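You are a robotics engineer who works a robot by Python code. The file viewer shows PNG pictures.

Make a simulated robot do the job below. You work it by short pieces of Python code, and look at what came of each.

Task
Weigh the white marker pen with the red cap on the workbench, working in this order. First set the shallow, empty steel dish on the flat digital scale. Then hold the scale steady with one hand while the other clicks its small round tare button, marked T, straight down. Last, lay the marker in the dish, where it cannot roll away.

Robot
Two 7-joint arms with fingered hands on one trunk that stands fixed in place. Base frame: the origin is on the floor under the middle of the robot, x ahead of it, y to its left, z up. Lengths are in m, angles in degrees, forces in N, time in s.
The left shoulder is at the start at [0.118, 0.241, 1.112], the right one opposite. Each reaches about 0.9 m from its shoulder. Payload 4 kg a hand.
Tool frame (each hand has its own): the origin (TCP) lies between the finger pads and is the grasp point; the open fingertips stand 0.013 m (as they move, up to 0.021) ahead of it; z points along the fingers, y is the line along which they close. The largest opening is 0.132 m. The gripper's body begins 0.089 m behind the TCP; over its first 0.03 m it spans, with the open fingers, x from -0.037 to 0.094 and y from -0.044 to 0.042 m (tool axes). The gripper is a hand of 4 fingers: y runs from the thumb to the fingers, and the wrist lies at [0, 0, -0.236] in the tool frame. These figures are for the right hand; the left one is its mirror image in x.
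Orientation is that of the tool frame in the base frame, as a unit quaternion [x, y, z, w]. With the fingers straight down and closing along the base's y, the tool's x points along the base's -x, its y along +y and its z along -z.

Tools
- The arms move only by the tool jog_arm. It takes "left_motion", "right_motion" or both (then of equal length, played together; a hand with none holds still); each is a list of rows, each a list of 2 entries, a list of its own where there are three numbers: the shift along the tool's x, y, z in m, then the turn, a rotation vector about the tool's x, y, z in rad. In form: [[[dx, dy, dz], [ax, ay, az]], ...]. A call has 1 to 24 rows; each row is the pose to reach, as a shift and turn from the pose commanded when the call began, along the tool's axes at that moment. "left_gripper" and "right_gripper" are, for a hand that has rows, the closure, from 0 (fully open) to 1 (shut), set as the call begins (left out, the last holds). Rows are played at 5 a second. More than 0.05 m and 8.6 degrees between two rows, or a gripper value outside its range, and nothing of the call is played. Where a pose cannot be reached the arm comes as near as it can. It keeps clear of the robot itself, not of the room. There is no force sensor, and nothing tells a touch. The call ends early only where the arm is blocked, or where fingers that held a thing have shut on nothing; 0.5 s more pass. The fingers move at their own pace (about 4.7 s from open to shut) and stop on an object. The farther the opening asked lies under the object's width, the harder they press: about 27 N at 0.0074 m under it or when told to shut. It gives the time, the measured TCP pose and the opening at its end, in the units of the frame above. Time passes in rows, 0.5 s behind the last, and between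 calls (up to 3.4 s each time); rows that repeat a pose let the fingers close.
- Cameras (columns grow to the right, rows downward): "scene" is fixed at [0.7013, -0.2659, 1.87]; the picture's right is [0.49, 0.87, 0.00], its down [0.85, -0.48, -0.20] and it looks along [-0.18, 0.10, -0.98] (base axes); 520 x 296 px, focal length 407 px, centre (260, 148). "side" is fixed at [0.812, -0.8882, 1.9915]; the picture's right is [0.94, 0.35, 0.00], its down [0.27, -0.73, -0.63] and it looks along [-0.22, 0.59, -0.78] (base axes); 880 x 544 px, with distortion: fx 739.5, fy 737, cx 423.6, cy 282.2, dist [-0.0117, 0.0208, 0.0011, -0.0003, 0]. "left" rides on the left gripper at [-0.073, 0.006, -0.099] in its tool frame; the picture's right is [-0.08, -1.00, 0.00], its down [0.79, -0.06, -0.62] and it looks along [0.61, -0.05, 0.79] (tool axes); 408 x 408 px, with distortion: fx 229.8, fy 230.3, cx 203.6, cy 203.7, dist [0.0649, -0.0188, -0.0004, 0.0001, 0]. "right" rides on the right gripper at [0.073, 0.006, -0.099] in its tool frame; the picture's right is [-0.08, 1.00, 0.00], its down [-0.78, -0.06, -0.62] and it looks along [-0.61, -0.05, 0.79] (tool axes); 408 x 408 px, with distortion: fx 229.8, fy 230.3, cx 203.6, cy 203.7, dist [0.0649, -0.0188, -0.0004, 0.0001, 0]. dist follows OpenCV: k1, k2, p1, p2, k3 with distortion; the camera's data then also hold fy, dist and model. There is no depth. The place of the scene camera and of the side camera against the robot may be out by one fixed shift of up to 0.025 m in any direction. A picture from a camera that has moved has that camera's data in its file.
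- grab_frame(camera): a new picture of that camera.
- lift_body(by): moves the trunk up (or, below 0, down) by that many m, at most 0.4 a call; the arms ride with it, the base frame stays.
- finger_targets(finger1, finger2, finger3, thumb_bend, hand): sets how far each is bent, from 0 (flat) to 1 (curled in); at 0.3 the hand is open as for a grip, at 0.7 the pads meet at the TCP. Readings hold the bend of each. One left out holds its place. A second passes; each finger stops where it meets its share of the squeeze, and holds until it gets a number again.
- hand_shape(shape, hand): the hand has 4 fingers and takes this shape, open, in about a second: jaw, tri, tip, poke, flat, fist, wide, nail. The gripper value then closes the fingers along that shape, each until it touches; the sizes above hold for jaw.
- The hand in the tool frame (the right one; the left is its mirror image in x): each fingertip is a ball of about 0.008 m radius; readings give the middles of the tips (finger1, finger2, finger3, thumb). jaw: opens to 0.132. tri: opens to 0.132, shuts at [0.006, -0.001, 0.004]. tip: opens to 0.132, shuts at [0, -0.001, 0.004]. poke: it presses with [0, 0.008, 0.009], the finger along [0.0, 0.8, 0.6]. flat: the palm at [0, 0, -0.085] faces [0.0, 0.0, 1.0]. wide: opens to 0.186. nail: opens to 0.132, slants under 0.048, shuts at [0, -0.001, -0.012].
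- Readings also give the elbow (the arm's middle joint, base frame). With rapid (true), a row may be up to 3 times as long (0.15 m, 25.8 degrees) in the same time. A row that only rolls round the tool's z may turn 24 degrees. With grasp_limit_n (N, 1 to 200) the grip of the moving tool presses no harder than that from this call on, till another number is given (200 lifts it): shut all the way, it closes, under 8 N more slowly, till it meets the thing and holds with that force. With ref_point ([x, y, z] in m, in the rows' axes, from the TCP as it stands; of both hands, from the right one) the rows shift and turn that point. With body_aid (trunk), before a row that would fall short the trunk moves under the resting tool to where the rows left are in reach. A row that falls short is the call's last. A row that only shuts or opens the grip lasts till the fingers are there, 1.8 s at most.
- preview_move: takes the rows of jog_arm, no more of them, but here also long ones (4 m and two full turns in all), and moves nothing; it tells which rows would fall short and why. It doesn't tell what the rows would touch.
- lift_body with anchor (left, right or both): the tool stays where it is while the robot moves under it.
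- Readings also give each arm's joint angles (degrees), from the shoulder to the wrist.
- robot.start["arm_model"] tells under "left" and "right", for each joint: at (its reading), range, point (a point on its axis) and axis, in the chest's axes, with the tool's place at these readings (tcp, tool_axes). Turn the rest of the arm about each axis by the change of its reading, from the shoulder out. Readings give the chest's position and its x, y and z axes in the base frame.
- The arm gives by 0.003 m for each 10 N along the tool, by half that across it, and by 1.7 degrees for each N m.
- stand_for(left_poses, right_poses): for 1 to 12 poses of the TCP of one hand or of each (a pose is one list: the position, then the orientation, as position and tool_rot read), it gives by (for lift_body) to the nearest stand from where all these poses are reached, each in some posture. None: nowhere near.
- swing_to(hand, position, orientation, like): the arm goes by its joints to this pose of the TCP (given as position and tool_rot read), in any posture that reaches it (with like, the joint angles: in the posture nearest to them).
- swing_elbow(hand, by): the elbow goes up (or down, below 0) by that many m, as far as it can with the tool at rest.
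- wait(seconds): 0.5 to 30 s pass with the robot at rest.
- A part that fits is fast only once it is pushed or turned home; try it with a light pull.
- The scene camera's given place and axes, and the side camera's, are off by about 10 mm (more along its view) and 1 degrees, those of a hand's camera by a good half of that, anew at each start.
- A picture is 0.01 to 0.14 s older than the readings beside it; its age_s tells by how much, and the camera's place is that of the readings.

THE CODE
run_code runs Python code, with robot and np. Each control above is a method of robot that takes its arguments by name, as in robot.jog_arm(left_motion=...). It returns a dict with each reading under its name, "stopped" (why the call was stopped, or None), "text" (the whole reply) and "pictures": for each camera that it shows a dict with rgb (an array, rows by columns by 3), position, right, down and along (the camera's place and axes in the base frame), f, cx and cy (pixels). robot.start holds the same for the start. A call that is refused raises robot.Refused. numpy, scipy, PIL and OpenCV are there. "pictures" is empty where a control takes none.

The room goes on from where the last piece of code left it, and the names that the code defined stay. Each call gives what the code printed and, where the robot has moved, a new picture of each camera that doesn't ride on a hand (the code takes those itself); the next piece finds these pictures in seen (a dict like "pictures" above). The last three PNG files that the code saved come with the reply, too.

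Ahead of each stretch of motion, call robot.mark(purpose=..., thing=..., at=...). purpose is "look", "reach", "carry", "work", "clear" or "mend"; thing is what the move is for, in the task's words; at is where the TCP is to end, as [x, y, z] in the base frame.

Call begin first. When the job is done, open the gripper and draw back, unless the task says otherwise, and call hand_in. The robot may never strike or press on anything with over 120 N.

Request:
begin()

```text
The code runs in /workdir/runs/start0.
clock: 0.0
left_position: [0.5059, 0.0333, 1.223]
left_tool_rot: [0.0, 1.0, 0.0, 0.001]
left_opening: 0.1319
left_shape: jaw
left_bend: [0.3, 0.3, 0.3, 0.3]
left_fingertips: [[-0.0222, 0.0748, 0.0057], [0.0004, 0.0748, 0.0051], [0.0227, 0.0739, 0.0051], [0.0, -0.0758, 0.0034]]
left_joint angles: [169.6, 6.8, 53.1, 75.2, -24.4, -93.3, 137.6]
left_elbow: [0.2829, 0.2577, 1.4148]
right_position: [0.466, -0.4354, 1.1659]
right_tool_rot: [0.0, 1.0, 0.0, 0.0]
right_opening: 0.1318
right_shape: jaw
right_bend: [0.3, 0.3, 0.3, 0.3]
right_fingertips: [[0.0234, 0.0733, 0.005], [-0.0001, 0.0739, 0.006], [-0.0232, 0.0733, 0.0052], [-0.0002, -0.075, 0.0037]]
right_joint angles: [169.6, -15.1, -57.7, 94.6, 29.8, -84.1, -147.0]
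right_elbow: [0.2804, -0.1776, 1.4106]
trunk travel left (down, up): [-0.128, 0.223]
chest position: [0.0988, 0.0, 1.1178]
chest axes: [[0.9641, 0.0, -0.2655], [0.0, 1.0, 0.0], [0.2655, 0.0, 0.9641]]
at 0 s; pictures: scene, side
```

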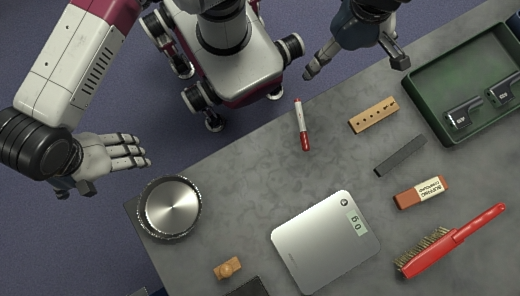

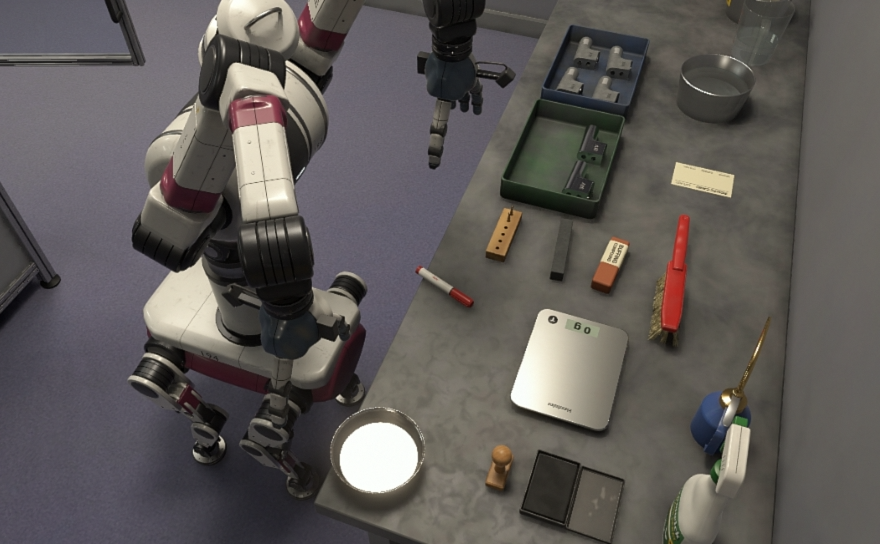

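```python
import numpy as np, cv2
from PIL import Image
st=robot.start
print(st.keys())
for k,p in st['pictures'].items():
    print(k,{a:(b if a!='rgb' else b.shape) for a,b in p.items()})
print(st['arm_model'])
P0=dict(st['pictures'])
for c in ['left','right']:
    r=robot.grab_frame(camera=c)
    P0[c]=r['pictures'][c]
    print(c,{a:(b if a!='rgb' else b.shape) for a,b in P0[c].items()})
def up(p,box,s,name):
    im=Image.fromarray(p['rgb'] if isinstance(p,dict) else p)
    if box is not None: im=im.crop(box)
    im=im.resize((int(im.width*s),int(im.height*s)),Image.BICUBIC); im.save(name)
up(P0['left'],None,2,'l.png');up(P0['right'],None,2,'r.png');up(P0['scene'],None,3,'s.png')
```

```text
dict_keys(['stopped', 'text', 'clock', 'left_position', 'left_tool_rot', 'left_opening', 'left_shape', 'left_bend', 'left_fingertips', 'left_joint angles', 'left_elbow', 'right_position', 'right_tool_rot', 'right_opening', 'right_shape', 'right_bend', 'right_fingertips', 'right_joint angles', 'right_elbow', 'trunk travel left (down, up)', 'chest position', 'chest axes', 'pictures', 'arm_model'])
scene {'position': array([ 0.7013, -0.2659,  1.87  ]), 'right': array([0.4927, 0.8702, 0.    ]), 'down': array([ 0.8524, -0.4826, -0.2012]), 'along': array([-0.1751,  0.0991, -0.9796]), 'f': 406.6, 'cx': 260.0, 'cy': 148.0, 'age_s': 0.026, 'rgb': (296, 520, 3)}
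right {'position': array([ 0.3933, -0.4289,  1.2669]), 'right': array([0.0785, 0.9969, 0.0012]), 'down': array([ 0.7844, -0.0626,  0.6171]), 'along': array([ 0.6152, -0.0475, -0.7869]), 'f': 229.8, 'cx': 203.6, 'cy': 203.7, 'fy': 230.3, 'dist': array([ 0.0649, -0.0188, -0.0004,  0.0001,  0.    ]), 'model': 'radial', 'age_s': 0.041, 'rgb': (408, 408, 3)}
left {'position': array([0.5797, 0.0386, 1.3228]), 'right': array([ 0.0767, -0.9971, -0.001 ]), 'down': array([-0.7848, -0.0609,  0.6167]), 'along': array([-0.615 , -0.0465, -0.7872]), 'f': 229.8, 'cx': 203.6, 'cy': 203.7, 'fy': 230.3, 'dist': array([ 0.0649, -0.0188, -0.0004,  0.0001,  0.    ]), 'model': 'radial', 'age_s': 0.042, 'rgb': (408, 408, 3)}
side {'position': array([ 0.812 , -0.8882,  1.9915]), 'right': array([0.9359, 0.3522, 0.    ]), 'down': array([ 0.2745, -0.7294, -0.6266]), 'along': array([-0.2207,  0.5865, -0.7793]), 'f': 739.5, 'cx': 423.6, 'cy': 282.2, 'fy': 737.0, 'dist': array([-0.0117,  0.0208,  0.0011, -0.0003,  0.    ]), 'model': 'radial', 'age_s': 0.049, 'rgb': (544, 880, 3)}
{'left': {'at': [169.6, 6.75, 53.07, 75.18, -24.35, -93.27, 137.62], 'range': [[-66.0, 170.0], [-23.0, 147.0], [-147.0, 147.0], [2.0, 144.0], [-164.0, 164.0], [-115.0, 115.0], [-172.0, 172.0]], 'point': [[0.02, 0.1702, 0.0], [0.02, 0.2412, 0.0], [0.0385, 0.2533, 0.1006], [0.1, 0.2574, 0.3347], [0.1648, 0.1923, 0.3873], [0.3013, 0.0334, 0.4378], [0.3159, 0.0334, 0.3848]], 'axis': [[0.0, -1.0, 0.0], [-0.9836, 0.0, 0.1806], [-0.1793, -0.1176, -0.9767], [0.7735, 0.5966, -0.2138], [-0.6335, 0.7374, -0.2342], [-0.7121, -0.6741, -0.1963], [-0.266, 0.0003, 0.964]], 'slides': [False, False, False, False, False, False, False], 'tcp': [0.3642, 0.0333, 0.21], 'tool_axes': [[-0.964, -0.0001, -0.266], [0.0, 1.0, -0.0003], [0.266, -0.0003,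 -0.964]]}, 'right': {'at': [169.6, -15.15, -57.65, 94.58, 29.76, -84.06, -146.95], 'range': [[-66.0, 170.0], [-23.0, 147.0], [-147.0, 147.0], [2.0, 144.0], [-164.0, 164.0], [-115.0, 115.0], [-172.0, 172.0]], 'point': [[0.02, -0.1702, 0.0], [0.02, -0.2412, 0.0], [0.038, -0.2143, 0.0977], [0.0971, -0.1763, 0.3295], [0.1595, -0.2549, 0.3631], [0.2781, -0.4345, 0.3726], [0.2927, -0.4345, 0.3196]], 'axis': [[0.0, -1.0, 0.0], [0.9836, 0.0, -0.1806], [0.1743, 0.2613, 0.9494], [0.8057, 0.5165, -0.2901], [0.5504, -0.8337, 0.0443], [-0.8081, -0.5453, -0.2226], [0.2656, -0.0001, -0.9641]], 'slides': [False, False, False, False, False, False, False], 'tcp': [0.3409, -0.4345, 0.1448], 'tool_axes': [[-0.9641, 0.0, -0.2656], [0.0, 1.0, -0.0001], [0.2656, -0.0001, -0.9641]]}}
left {'position': array([0.5797, 0.0386, 1.3228]), 'right': array([ 0.0767, -0.9971, -0.001 ]), 'down': array([-0.7848, -0.0609,  0.6167]), 'along': array([-0.615 , -0.0465, -0.7872]), 'f': 229.8, 'cx': 203.6, 'cy': 203.7, 'fy': 230.3, 'dist': array([ 0.0649, -0.0188, -0.0004,  0.0001,  0.    ]), 'model': 'radial', 'age_s': 0.042, 'rgb': (408, 408, 3)}
right {'position': array([ 0.3933, -0.4289,  1.2669]), 'right': array([0.0785, 0.9969, 0.0012]), 'down': array([ 0.7844, -0.0626,  0.6171]), 'along': array([ 0.6152, -0.0475, -0.7869]), 'f': 229.8, 'cx': 203.6, 'cy': 203.7, 'fy': 230.3, 'dist': array([ 0.0649, -0.0188, -0.0004,  0.0001,  0.    ]), 'model': 'radial', 'age_s': 0.041, 'rgb': (408, 408, 3)}
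at 0 s; pictures: l.png, r.png, s.png
```

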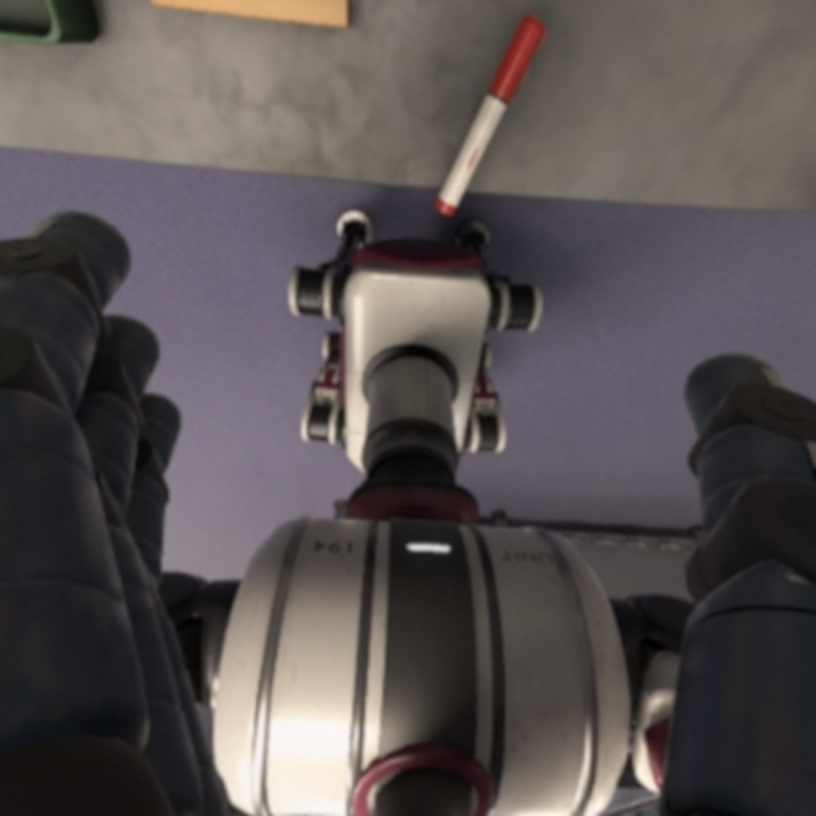

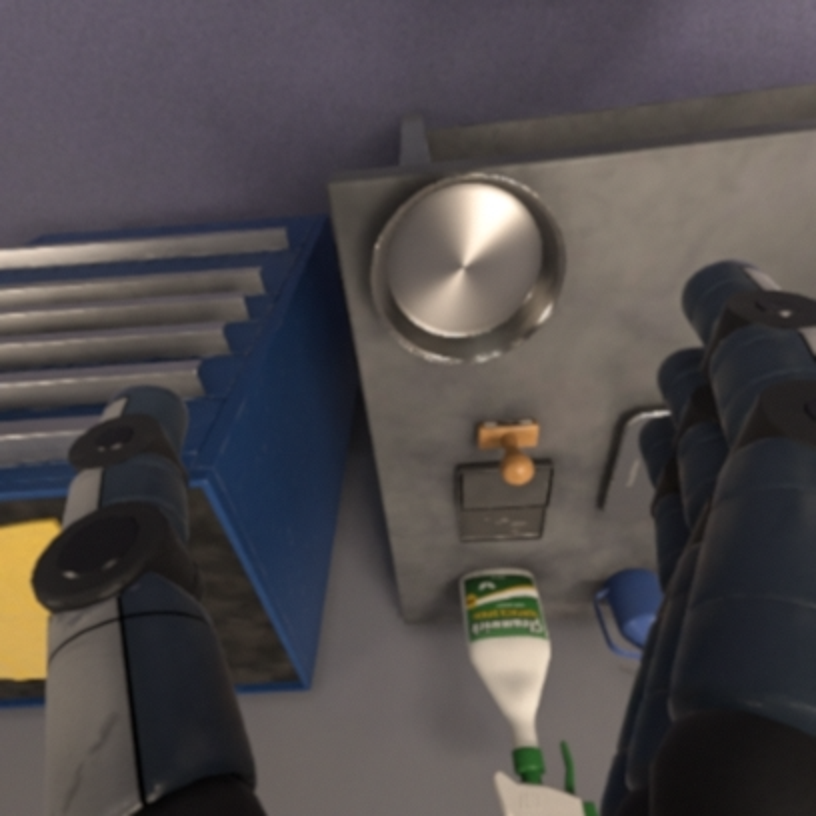

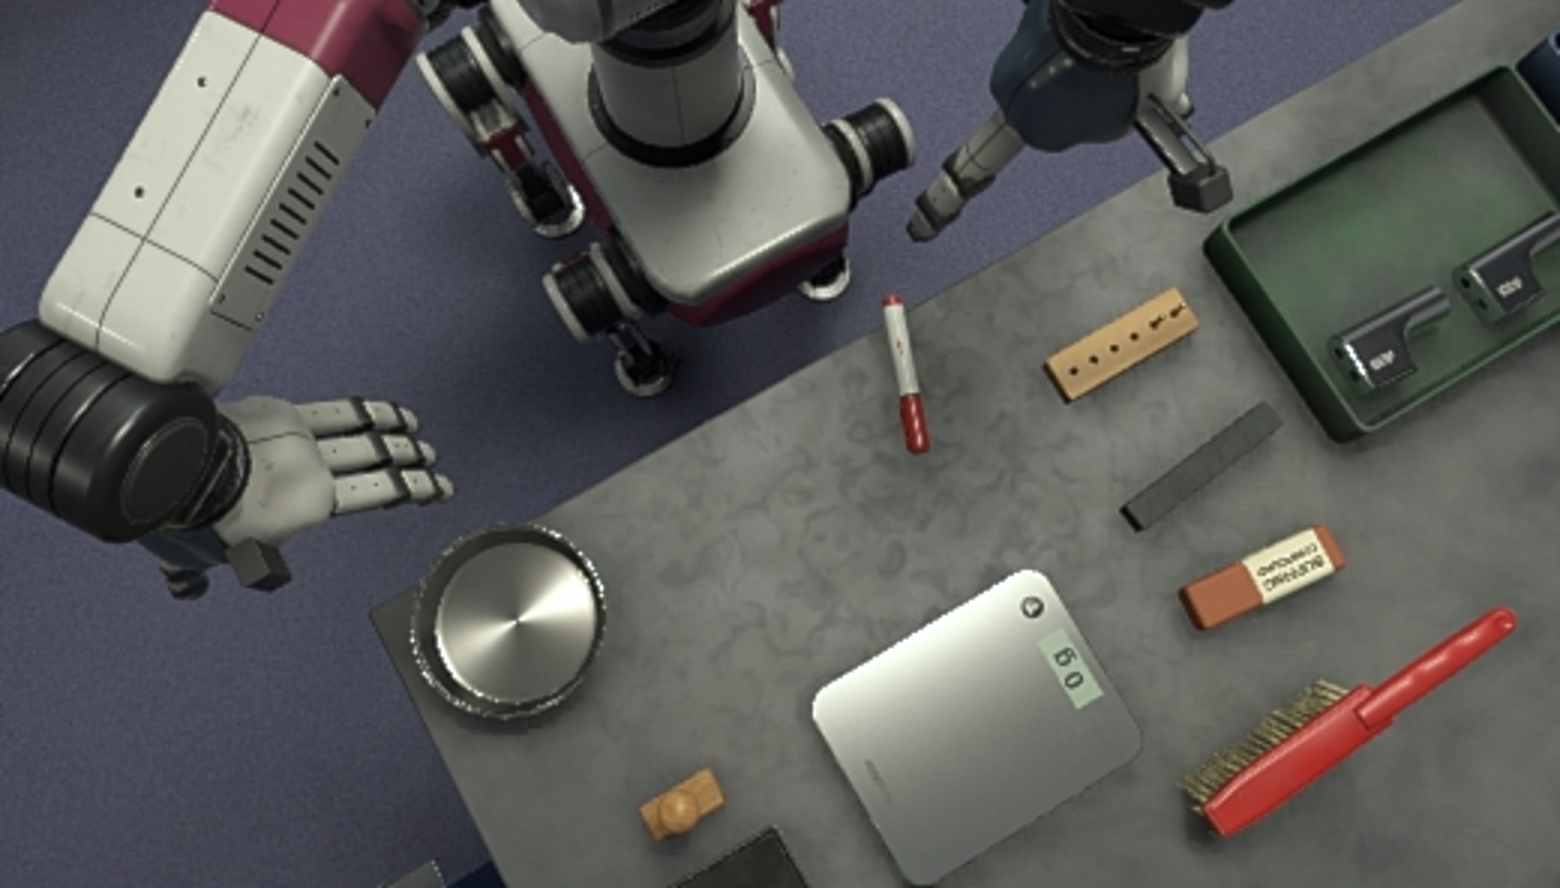

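```python
up(P0['side'],(300,380,460,540),6,'a.png')
up(P0['side'],(490,290,650,450),6,'b.png')
up(P0['side'],(400,190,560,330),6,'c.png')
```

```text
at 0 s; pictures: a.png, b.png, c.png
```

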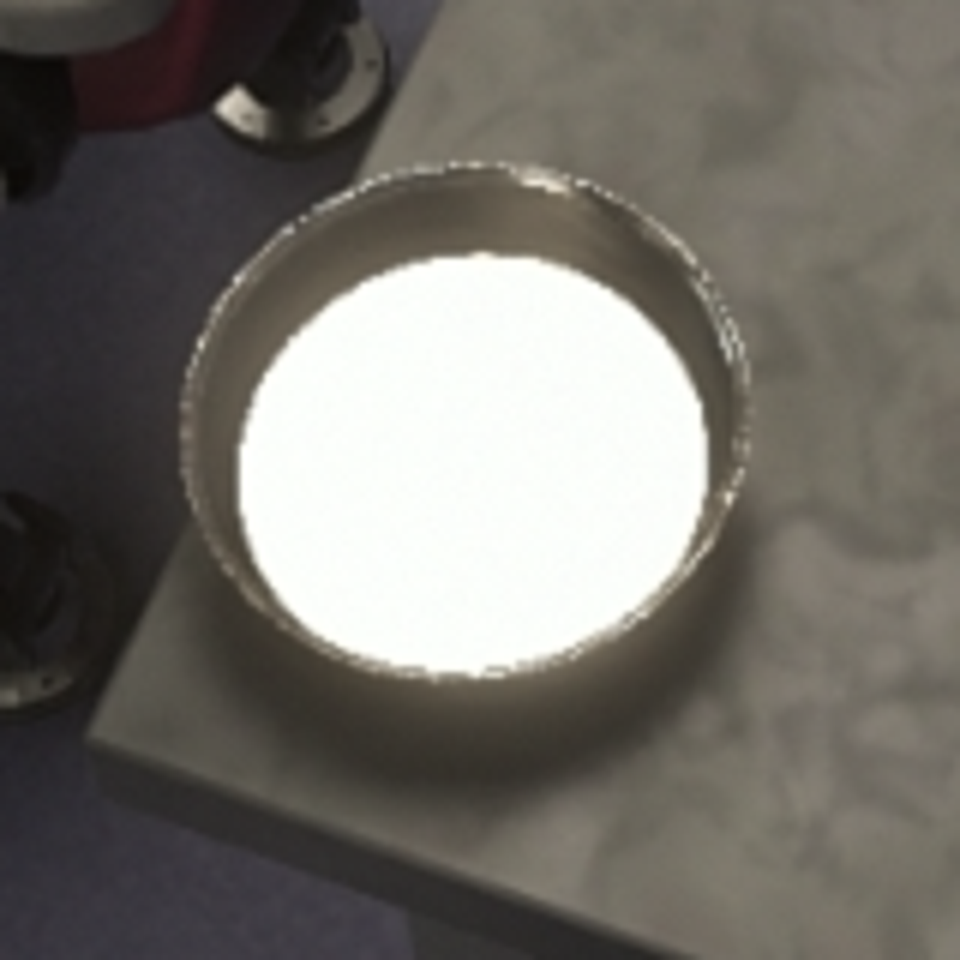

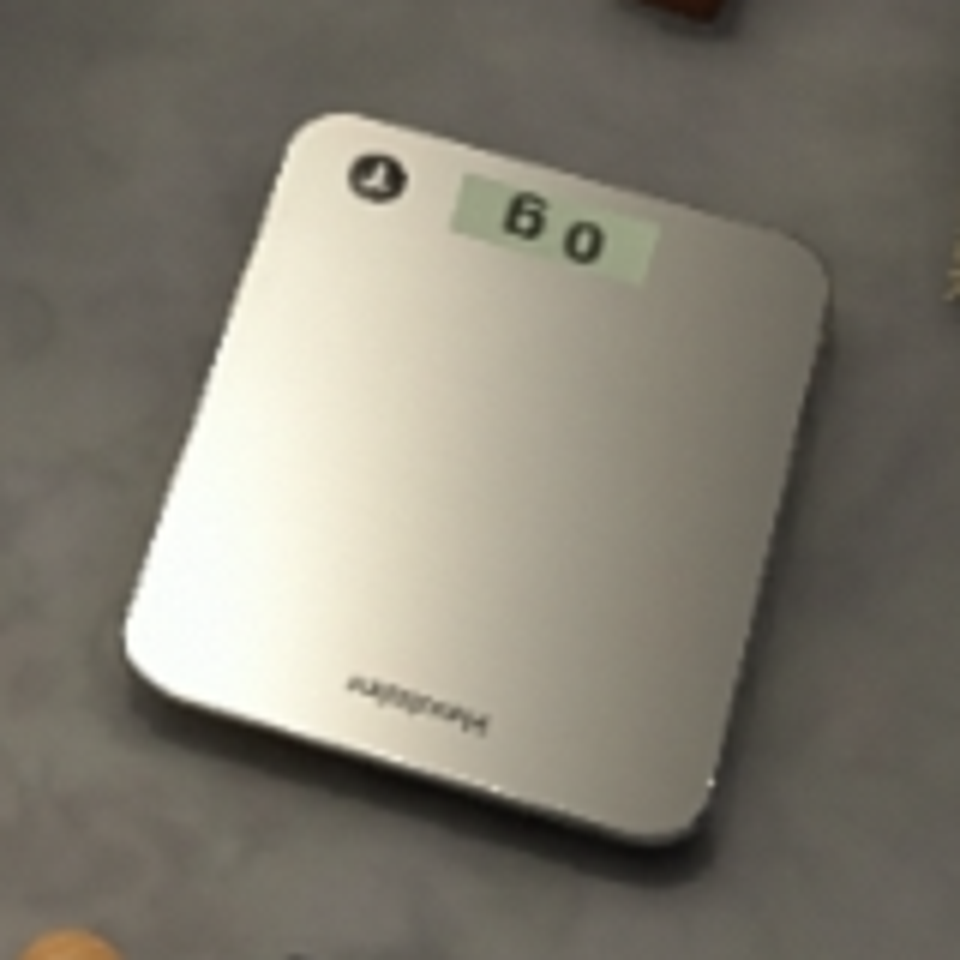

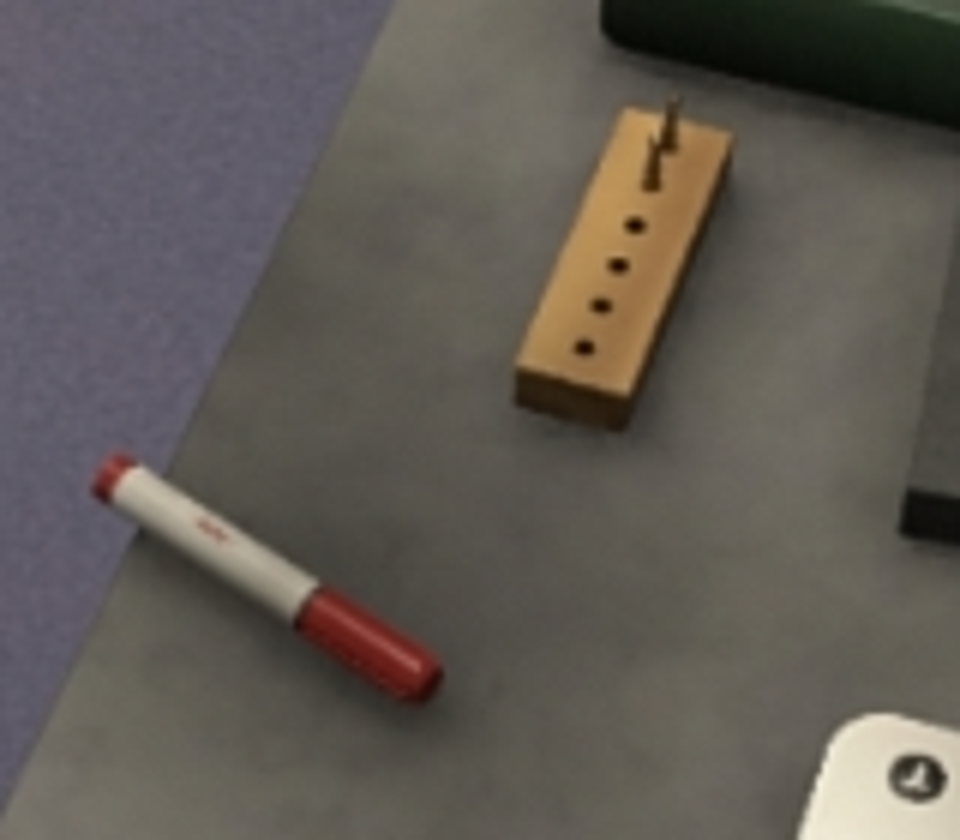

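```python
up(P0['scene'],(110,160,280,296),6,'a.png')
up(P0['scene'],(260,80,460,296),5,'b.png')
up(P0['right'],(150,60,350,290),5,'c.png')
```

```text
at 0 s; pictures: a.png, b.png, c.png
```

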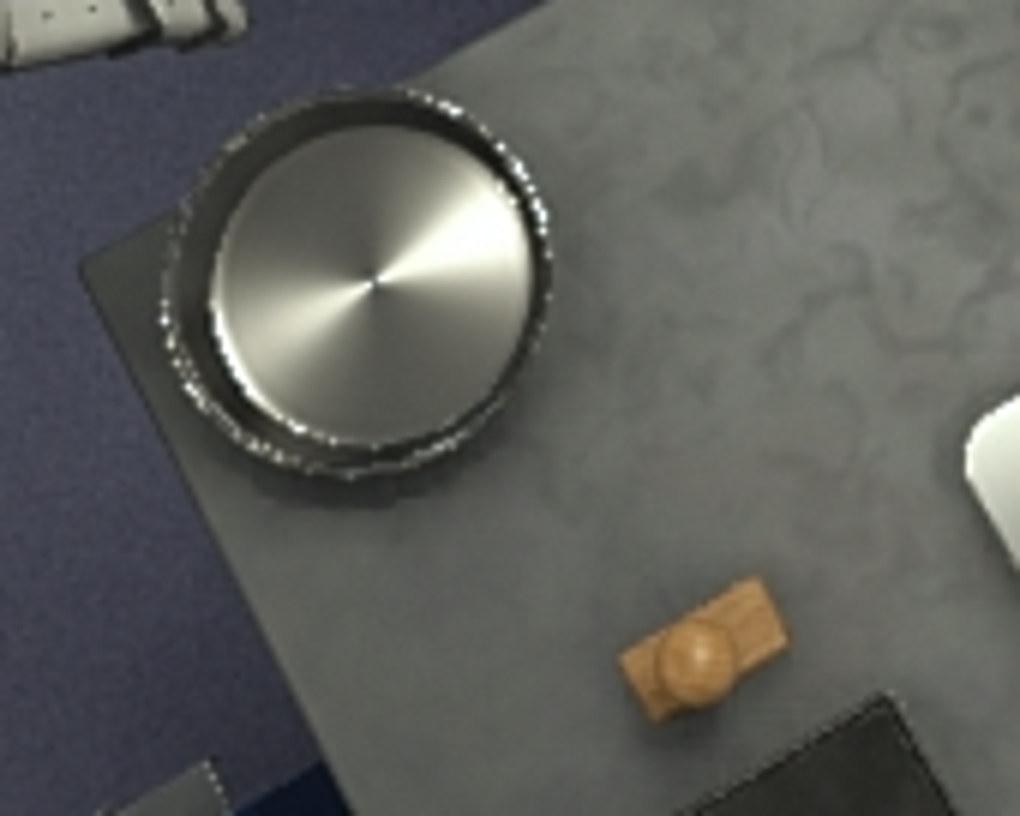

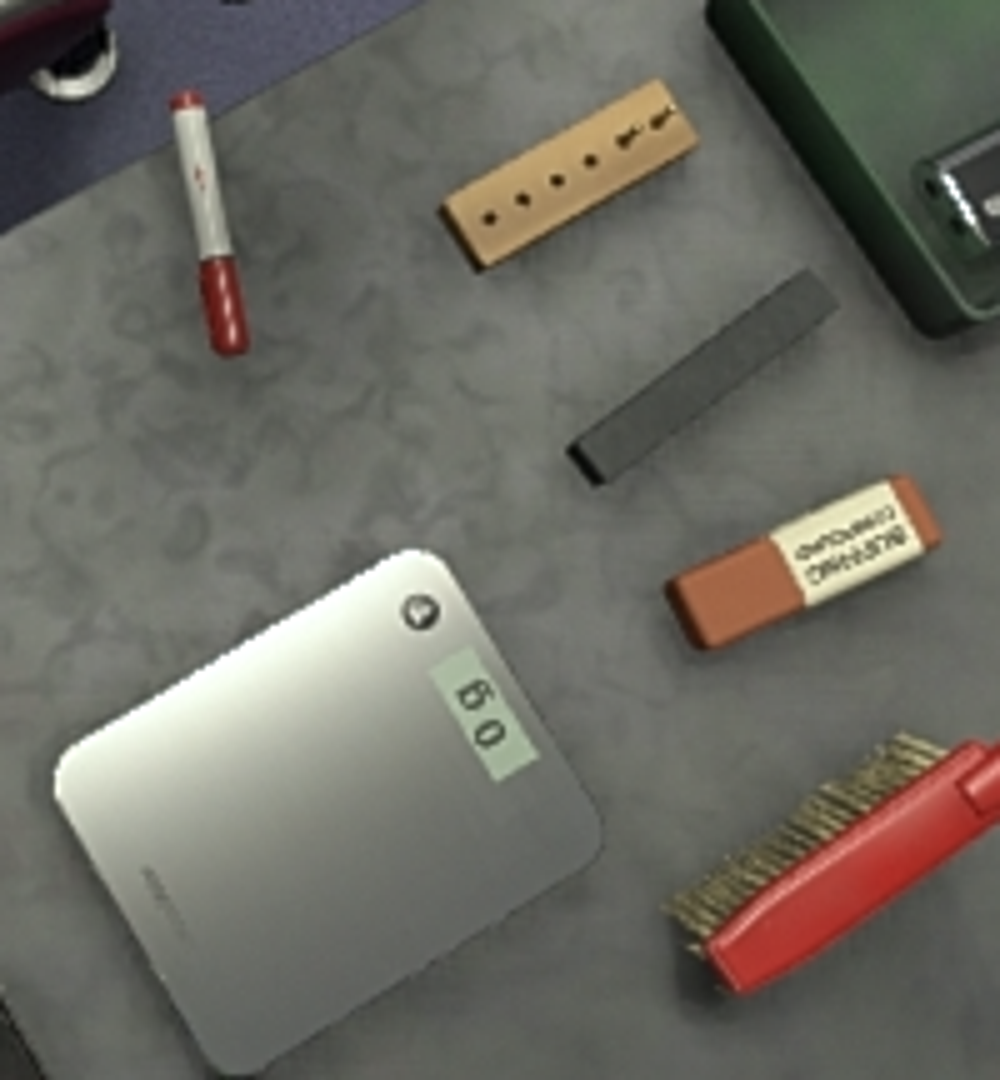

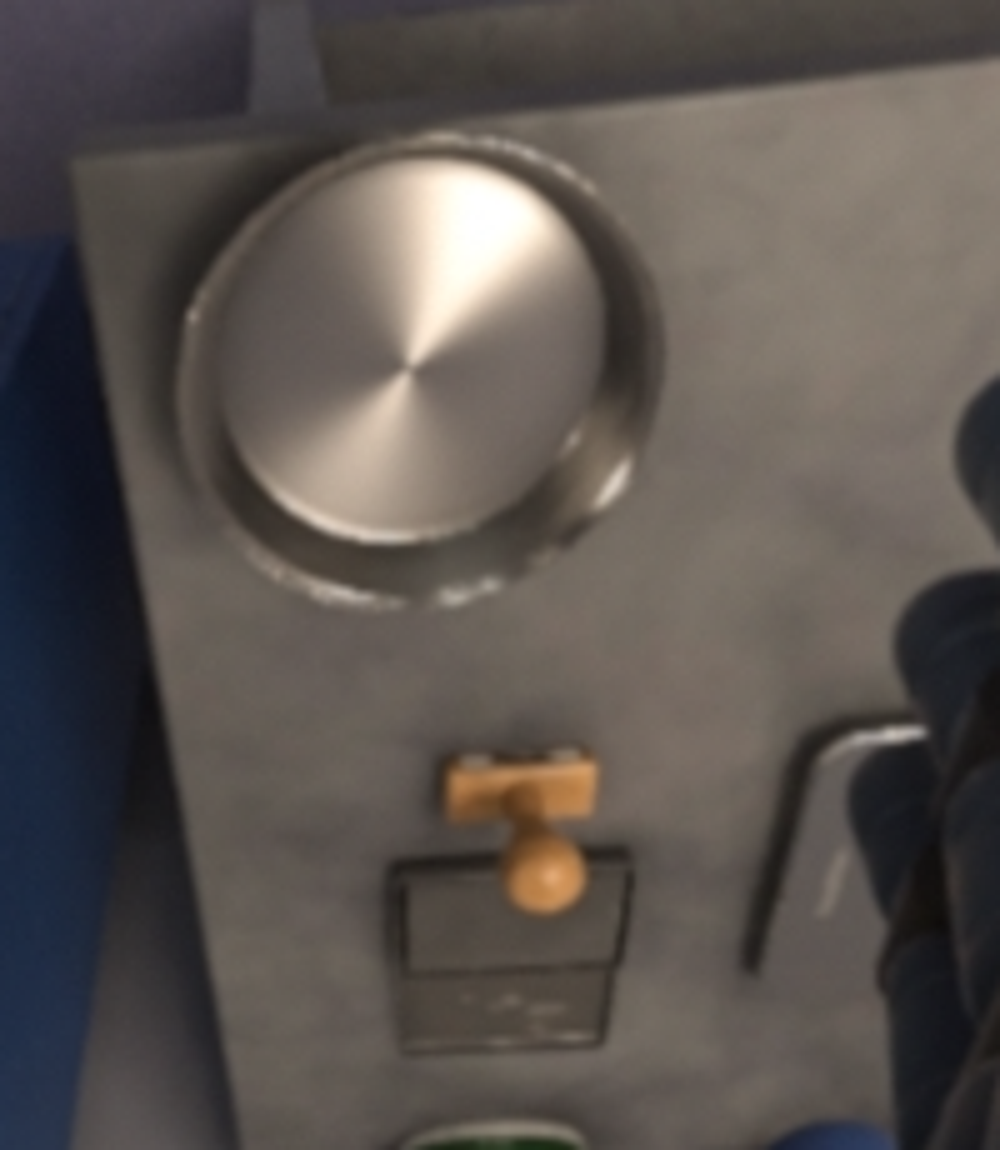

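```python
up(P0['left'],(60,0,300,130),5,'a.png')
up(P0['side'],(470,420,650,544),6,'b.png')
up(P0['side'],(530,190,710,360),6,'c.png')
```

```text
at 0 s; pictures: a.png, b.png, c.png
```

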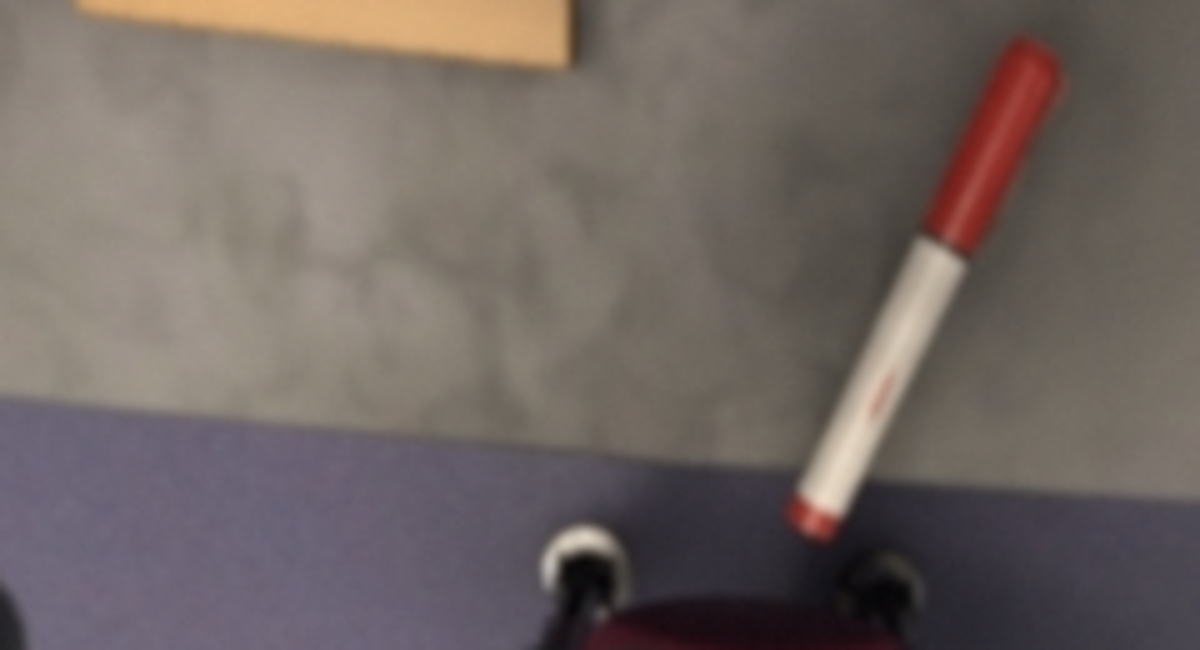

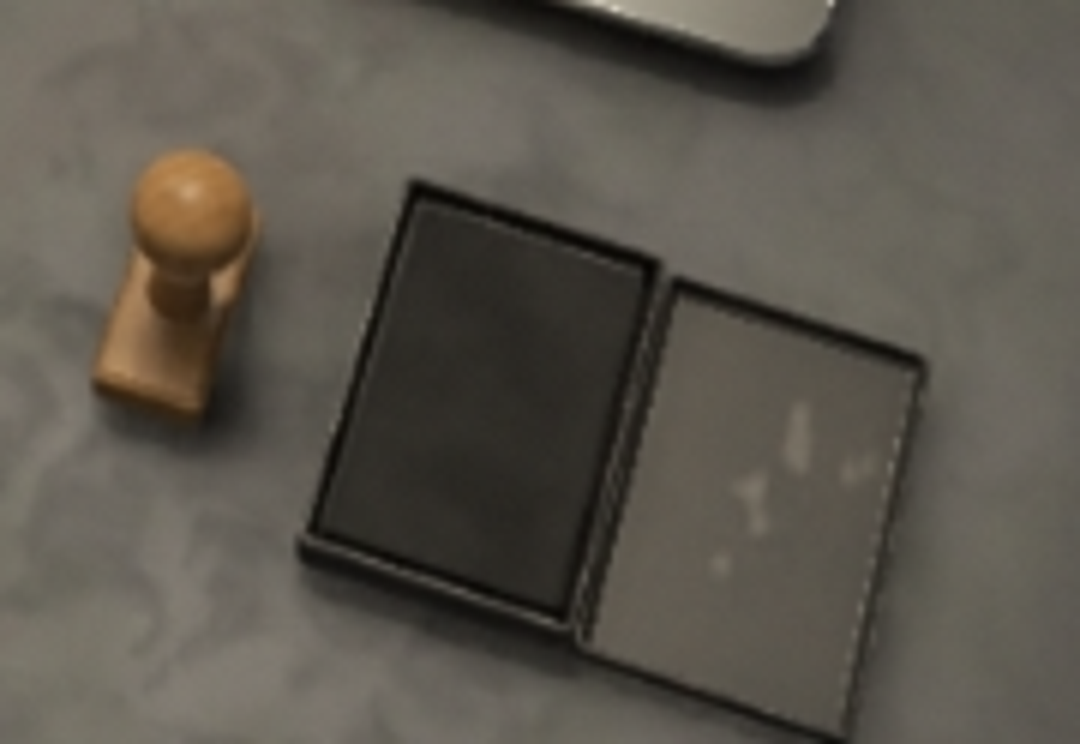

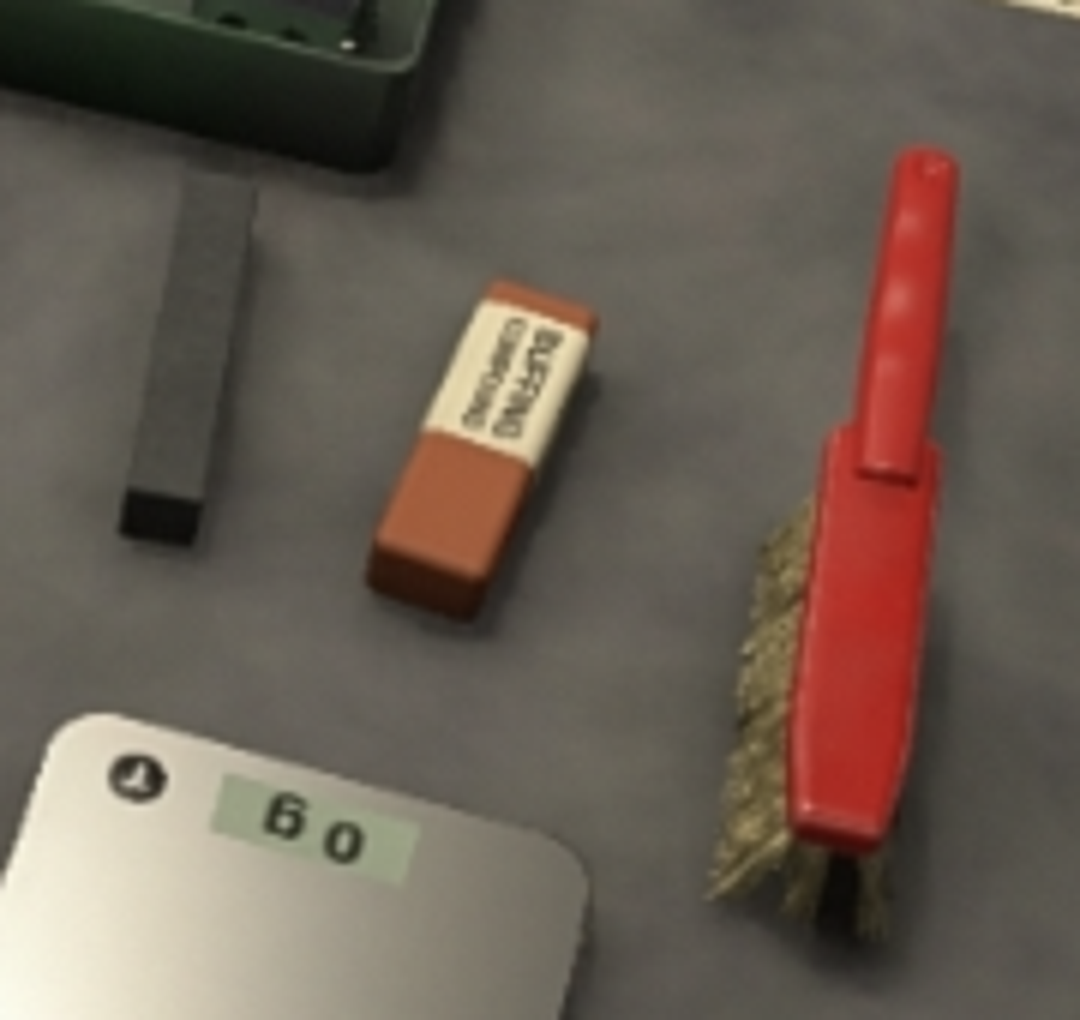

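```python
from scipy.spatial.transform import Rotation as Rot
from scipy.optimize import least_squares
from PIL import ImageDraw
def camR(p): 
    M=np.array([p['right'],p['down'],p['along']]).T
    U,S,Vt=np.linalg.svd(M); return U@Vt
CORR={k:np.zeros(6) for k in ['scene','side','left','right']}
def campose(p,c):
    R=camR(p); return np.array(p['position'])+R@c[:3], R@Rot.from_rotvec(c[3:]).as_matrix()
def proj(p,X,c):
    t,R=campose(p,c); q=(np.atleast_2d(X)-t)@R
    x=q[:,0]/q[:,2]; y=q[:,1]/q[:,2]
    if 'dist' in p:
        k1,k2,p1,p2,k3=p['dist']; r2=x*x+y*y; d=1+k1*r2+k2*r2**2+k3*r2**3
        x,y=x*d+2*p1*x*y+p2*(r2+2*x*x), y*d+p1*(r2+2*y*y)+2*p2*x*y
    return np.stack([p['f']*x+p['cx'],p.get('fy',p['f'])*y+p['cy']],1)
def ray(p,uv,c):
    K=np.array([[p['f'],0,p['cx']],[0,p.get('fy',p['f']),p['cy']],[0,0,1]])
    n=cv2.undistortPoints(np.array(uv,float).reshape(-1,1,2),K,np.array(p.get('dist',np.zeros(5)),float)).reshape(-1,2)
    t,R=campose(p,c); d=np.c_[n,np.ones(len(n))]@R.T
    return t,d/np.linalg.norm(d,axis=1,keepdims=True)
def onz(p,uv,z,c):
    t,d=ray(p,uv,c); return t+d*((z-t[2])/d[:,2])[:,None]
def tips(r,h):
    return np.array(r[h+'_position'])+Rot.from_quat(r[h+'_tool_rot']).apply(np.array(r[h+'_fingertips']))
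def ov(p,cam,box,s,name,pts=None,lines=None,rad=3):
    im=Image.fromarray(p['rgb'])
    if box is None: box=(0,0,im.width,im.height)
    im=im.crop(box); im=im.resize((int(im.width*s),int(im.height*s)),Image.BICUBIC); d=ImageDraw.Draw(im)
    if pts is not None:
        for u in (proj(p,np.array(pts),CORR[cam])-box[:2])*s: d.ellipse([u[0]-rad,u[1]-rad,u[0]+rad,u[1]+rad],outline=(0,255,0))
    for L in (lines or []):
        d.line([tuple(u) for u in (proj(p,np.array(L),CORR[cam])-box[:2])*s],fill=(0,255,255),width=1)
    im.save(name)
T=np.r_[tips(st,'left'),tips(st,'right')]
ov(P0['side'],'side',(400,40,530,180),7,'a.png',T)
ov(P0['scene'],'scene',(30,110,170,210),7,'b.png',T)
ov(P0['scene'],'scene',(290,0,430,100),7,'c.png',T)
```

```text
at 0 s; pictures: a.png, b.png, c.png
```

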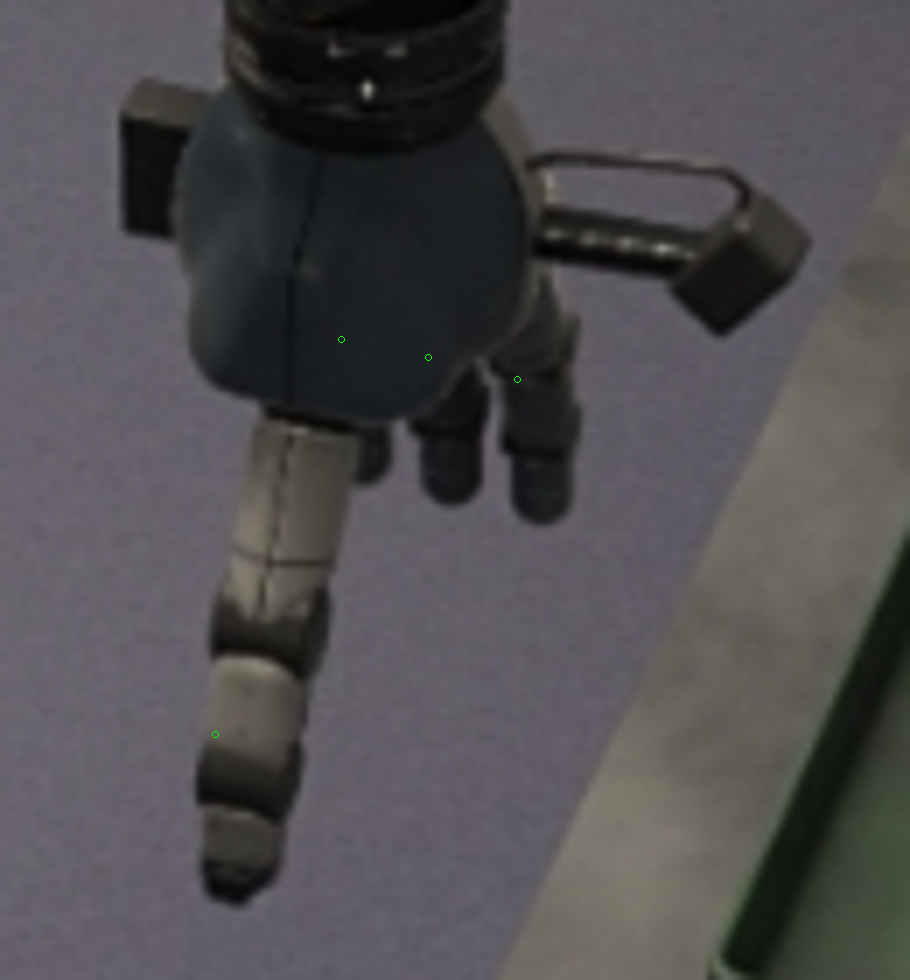

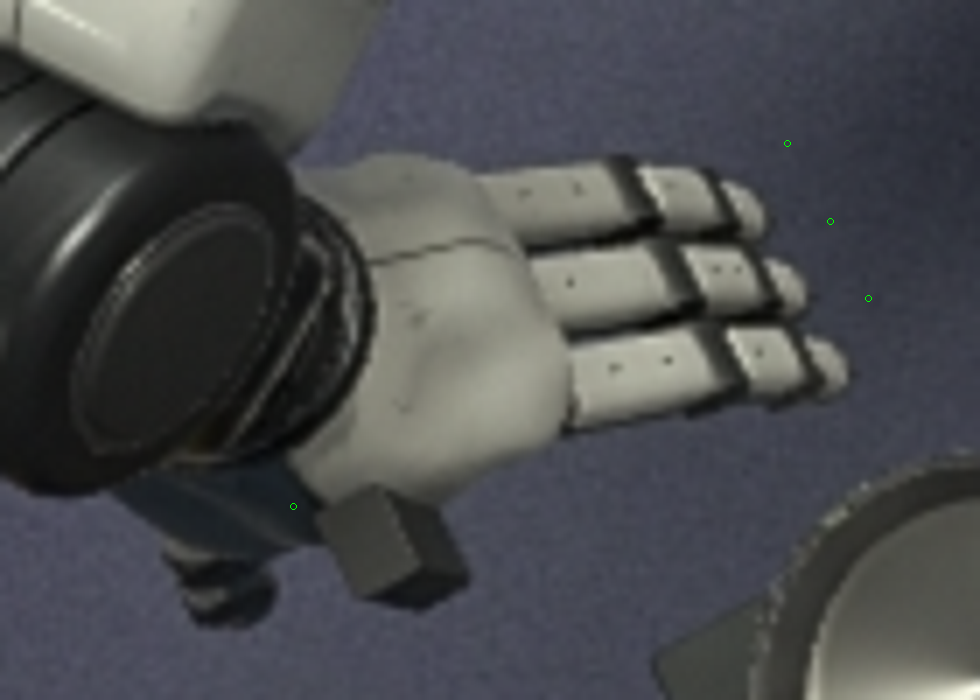

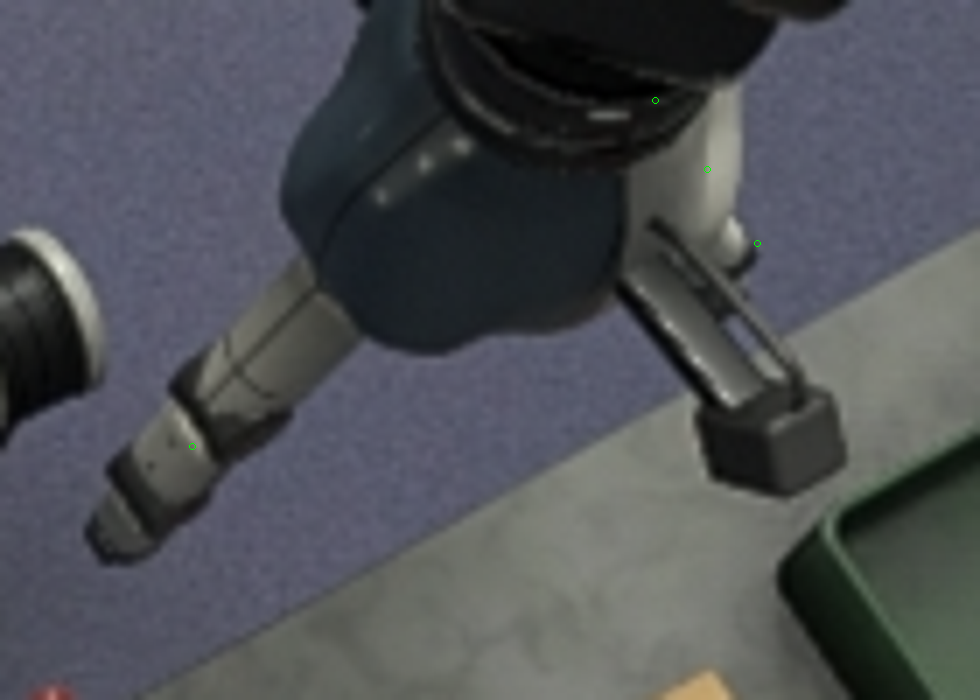

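```python
ov(P0['side'],'side',(220,290,370,430),7,'a.png',T)
ov(P0['left'],'left',None,2.5,'b.png',T[:4])
ov(P0['right'],'right',None,2.5,'c.png',T[4:])
```

```text
at 0 s; pictures: a.png, b.png, c.png
```

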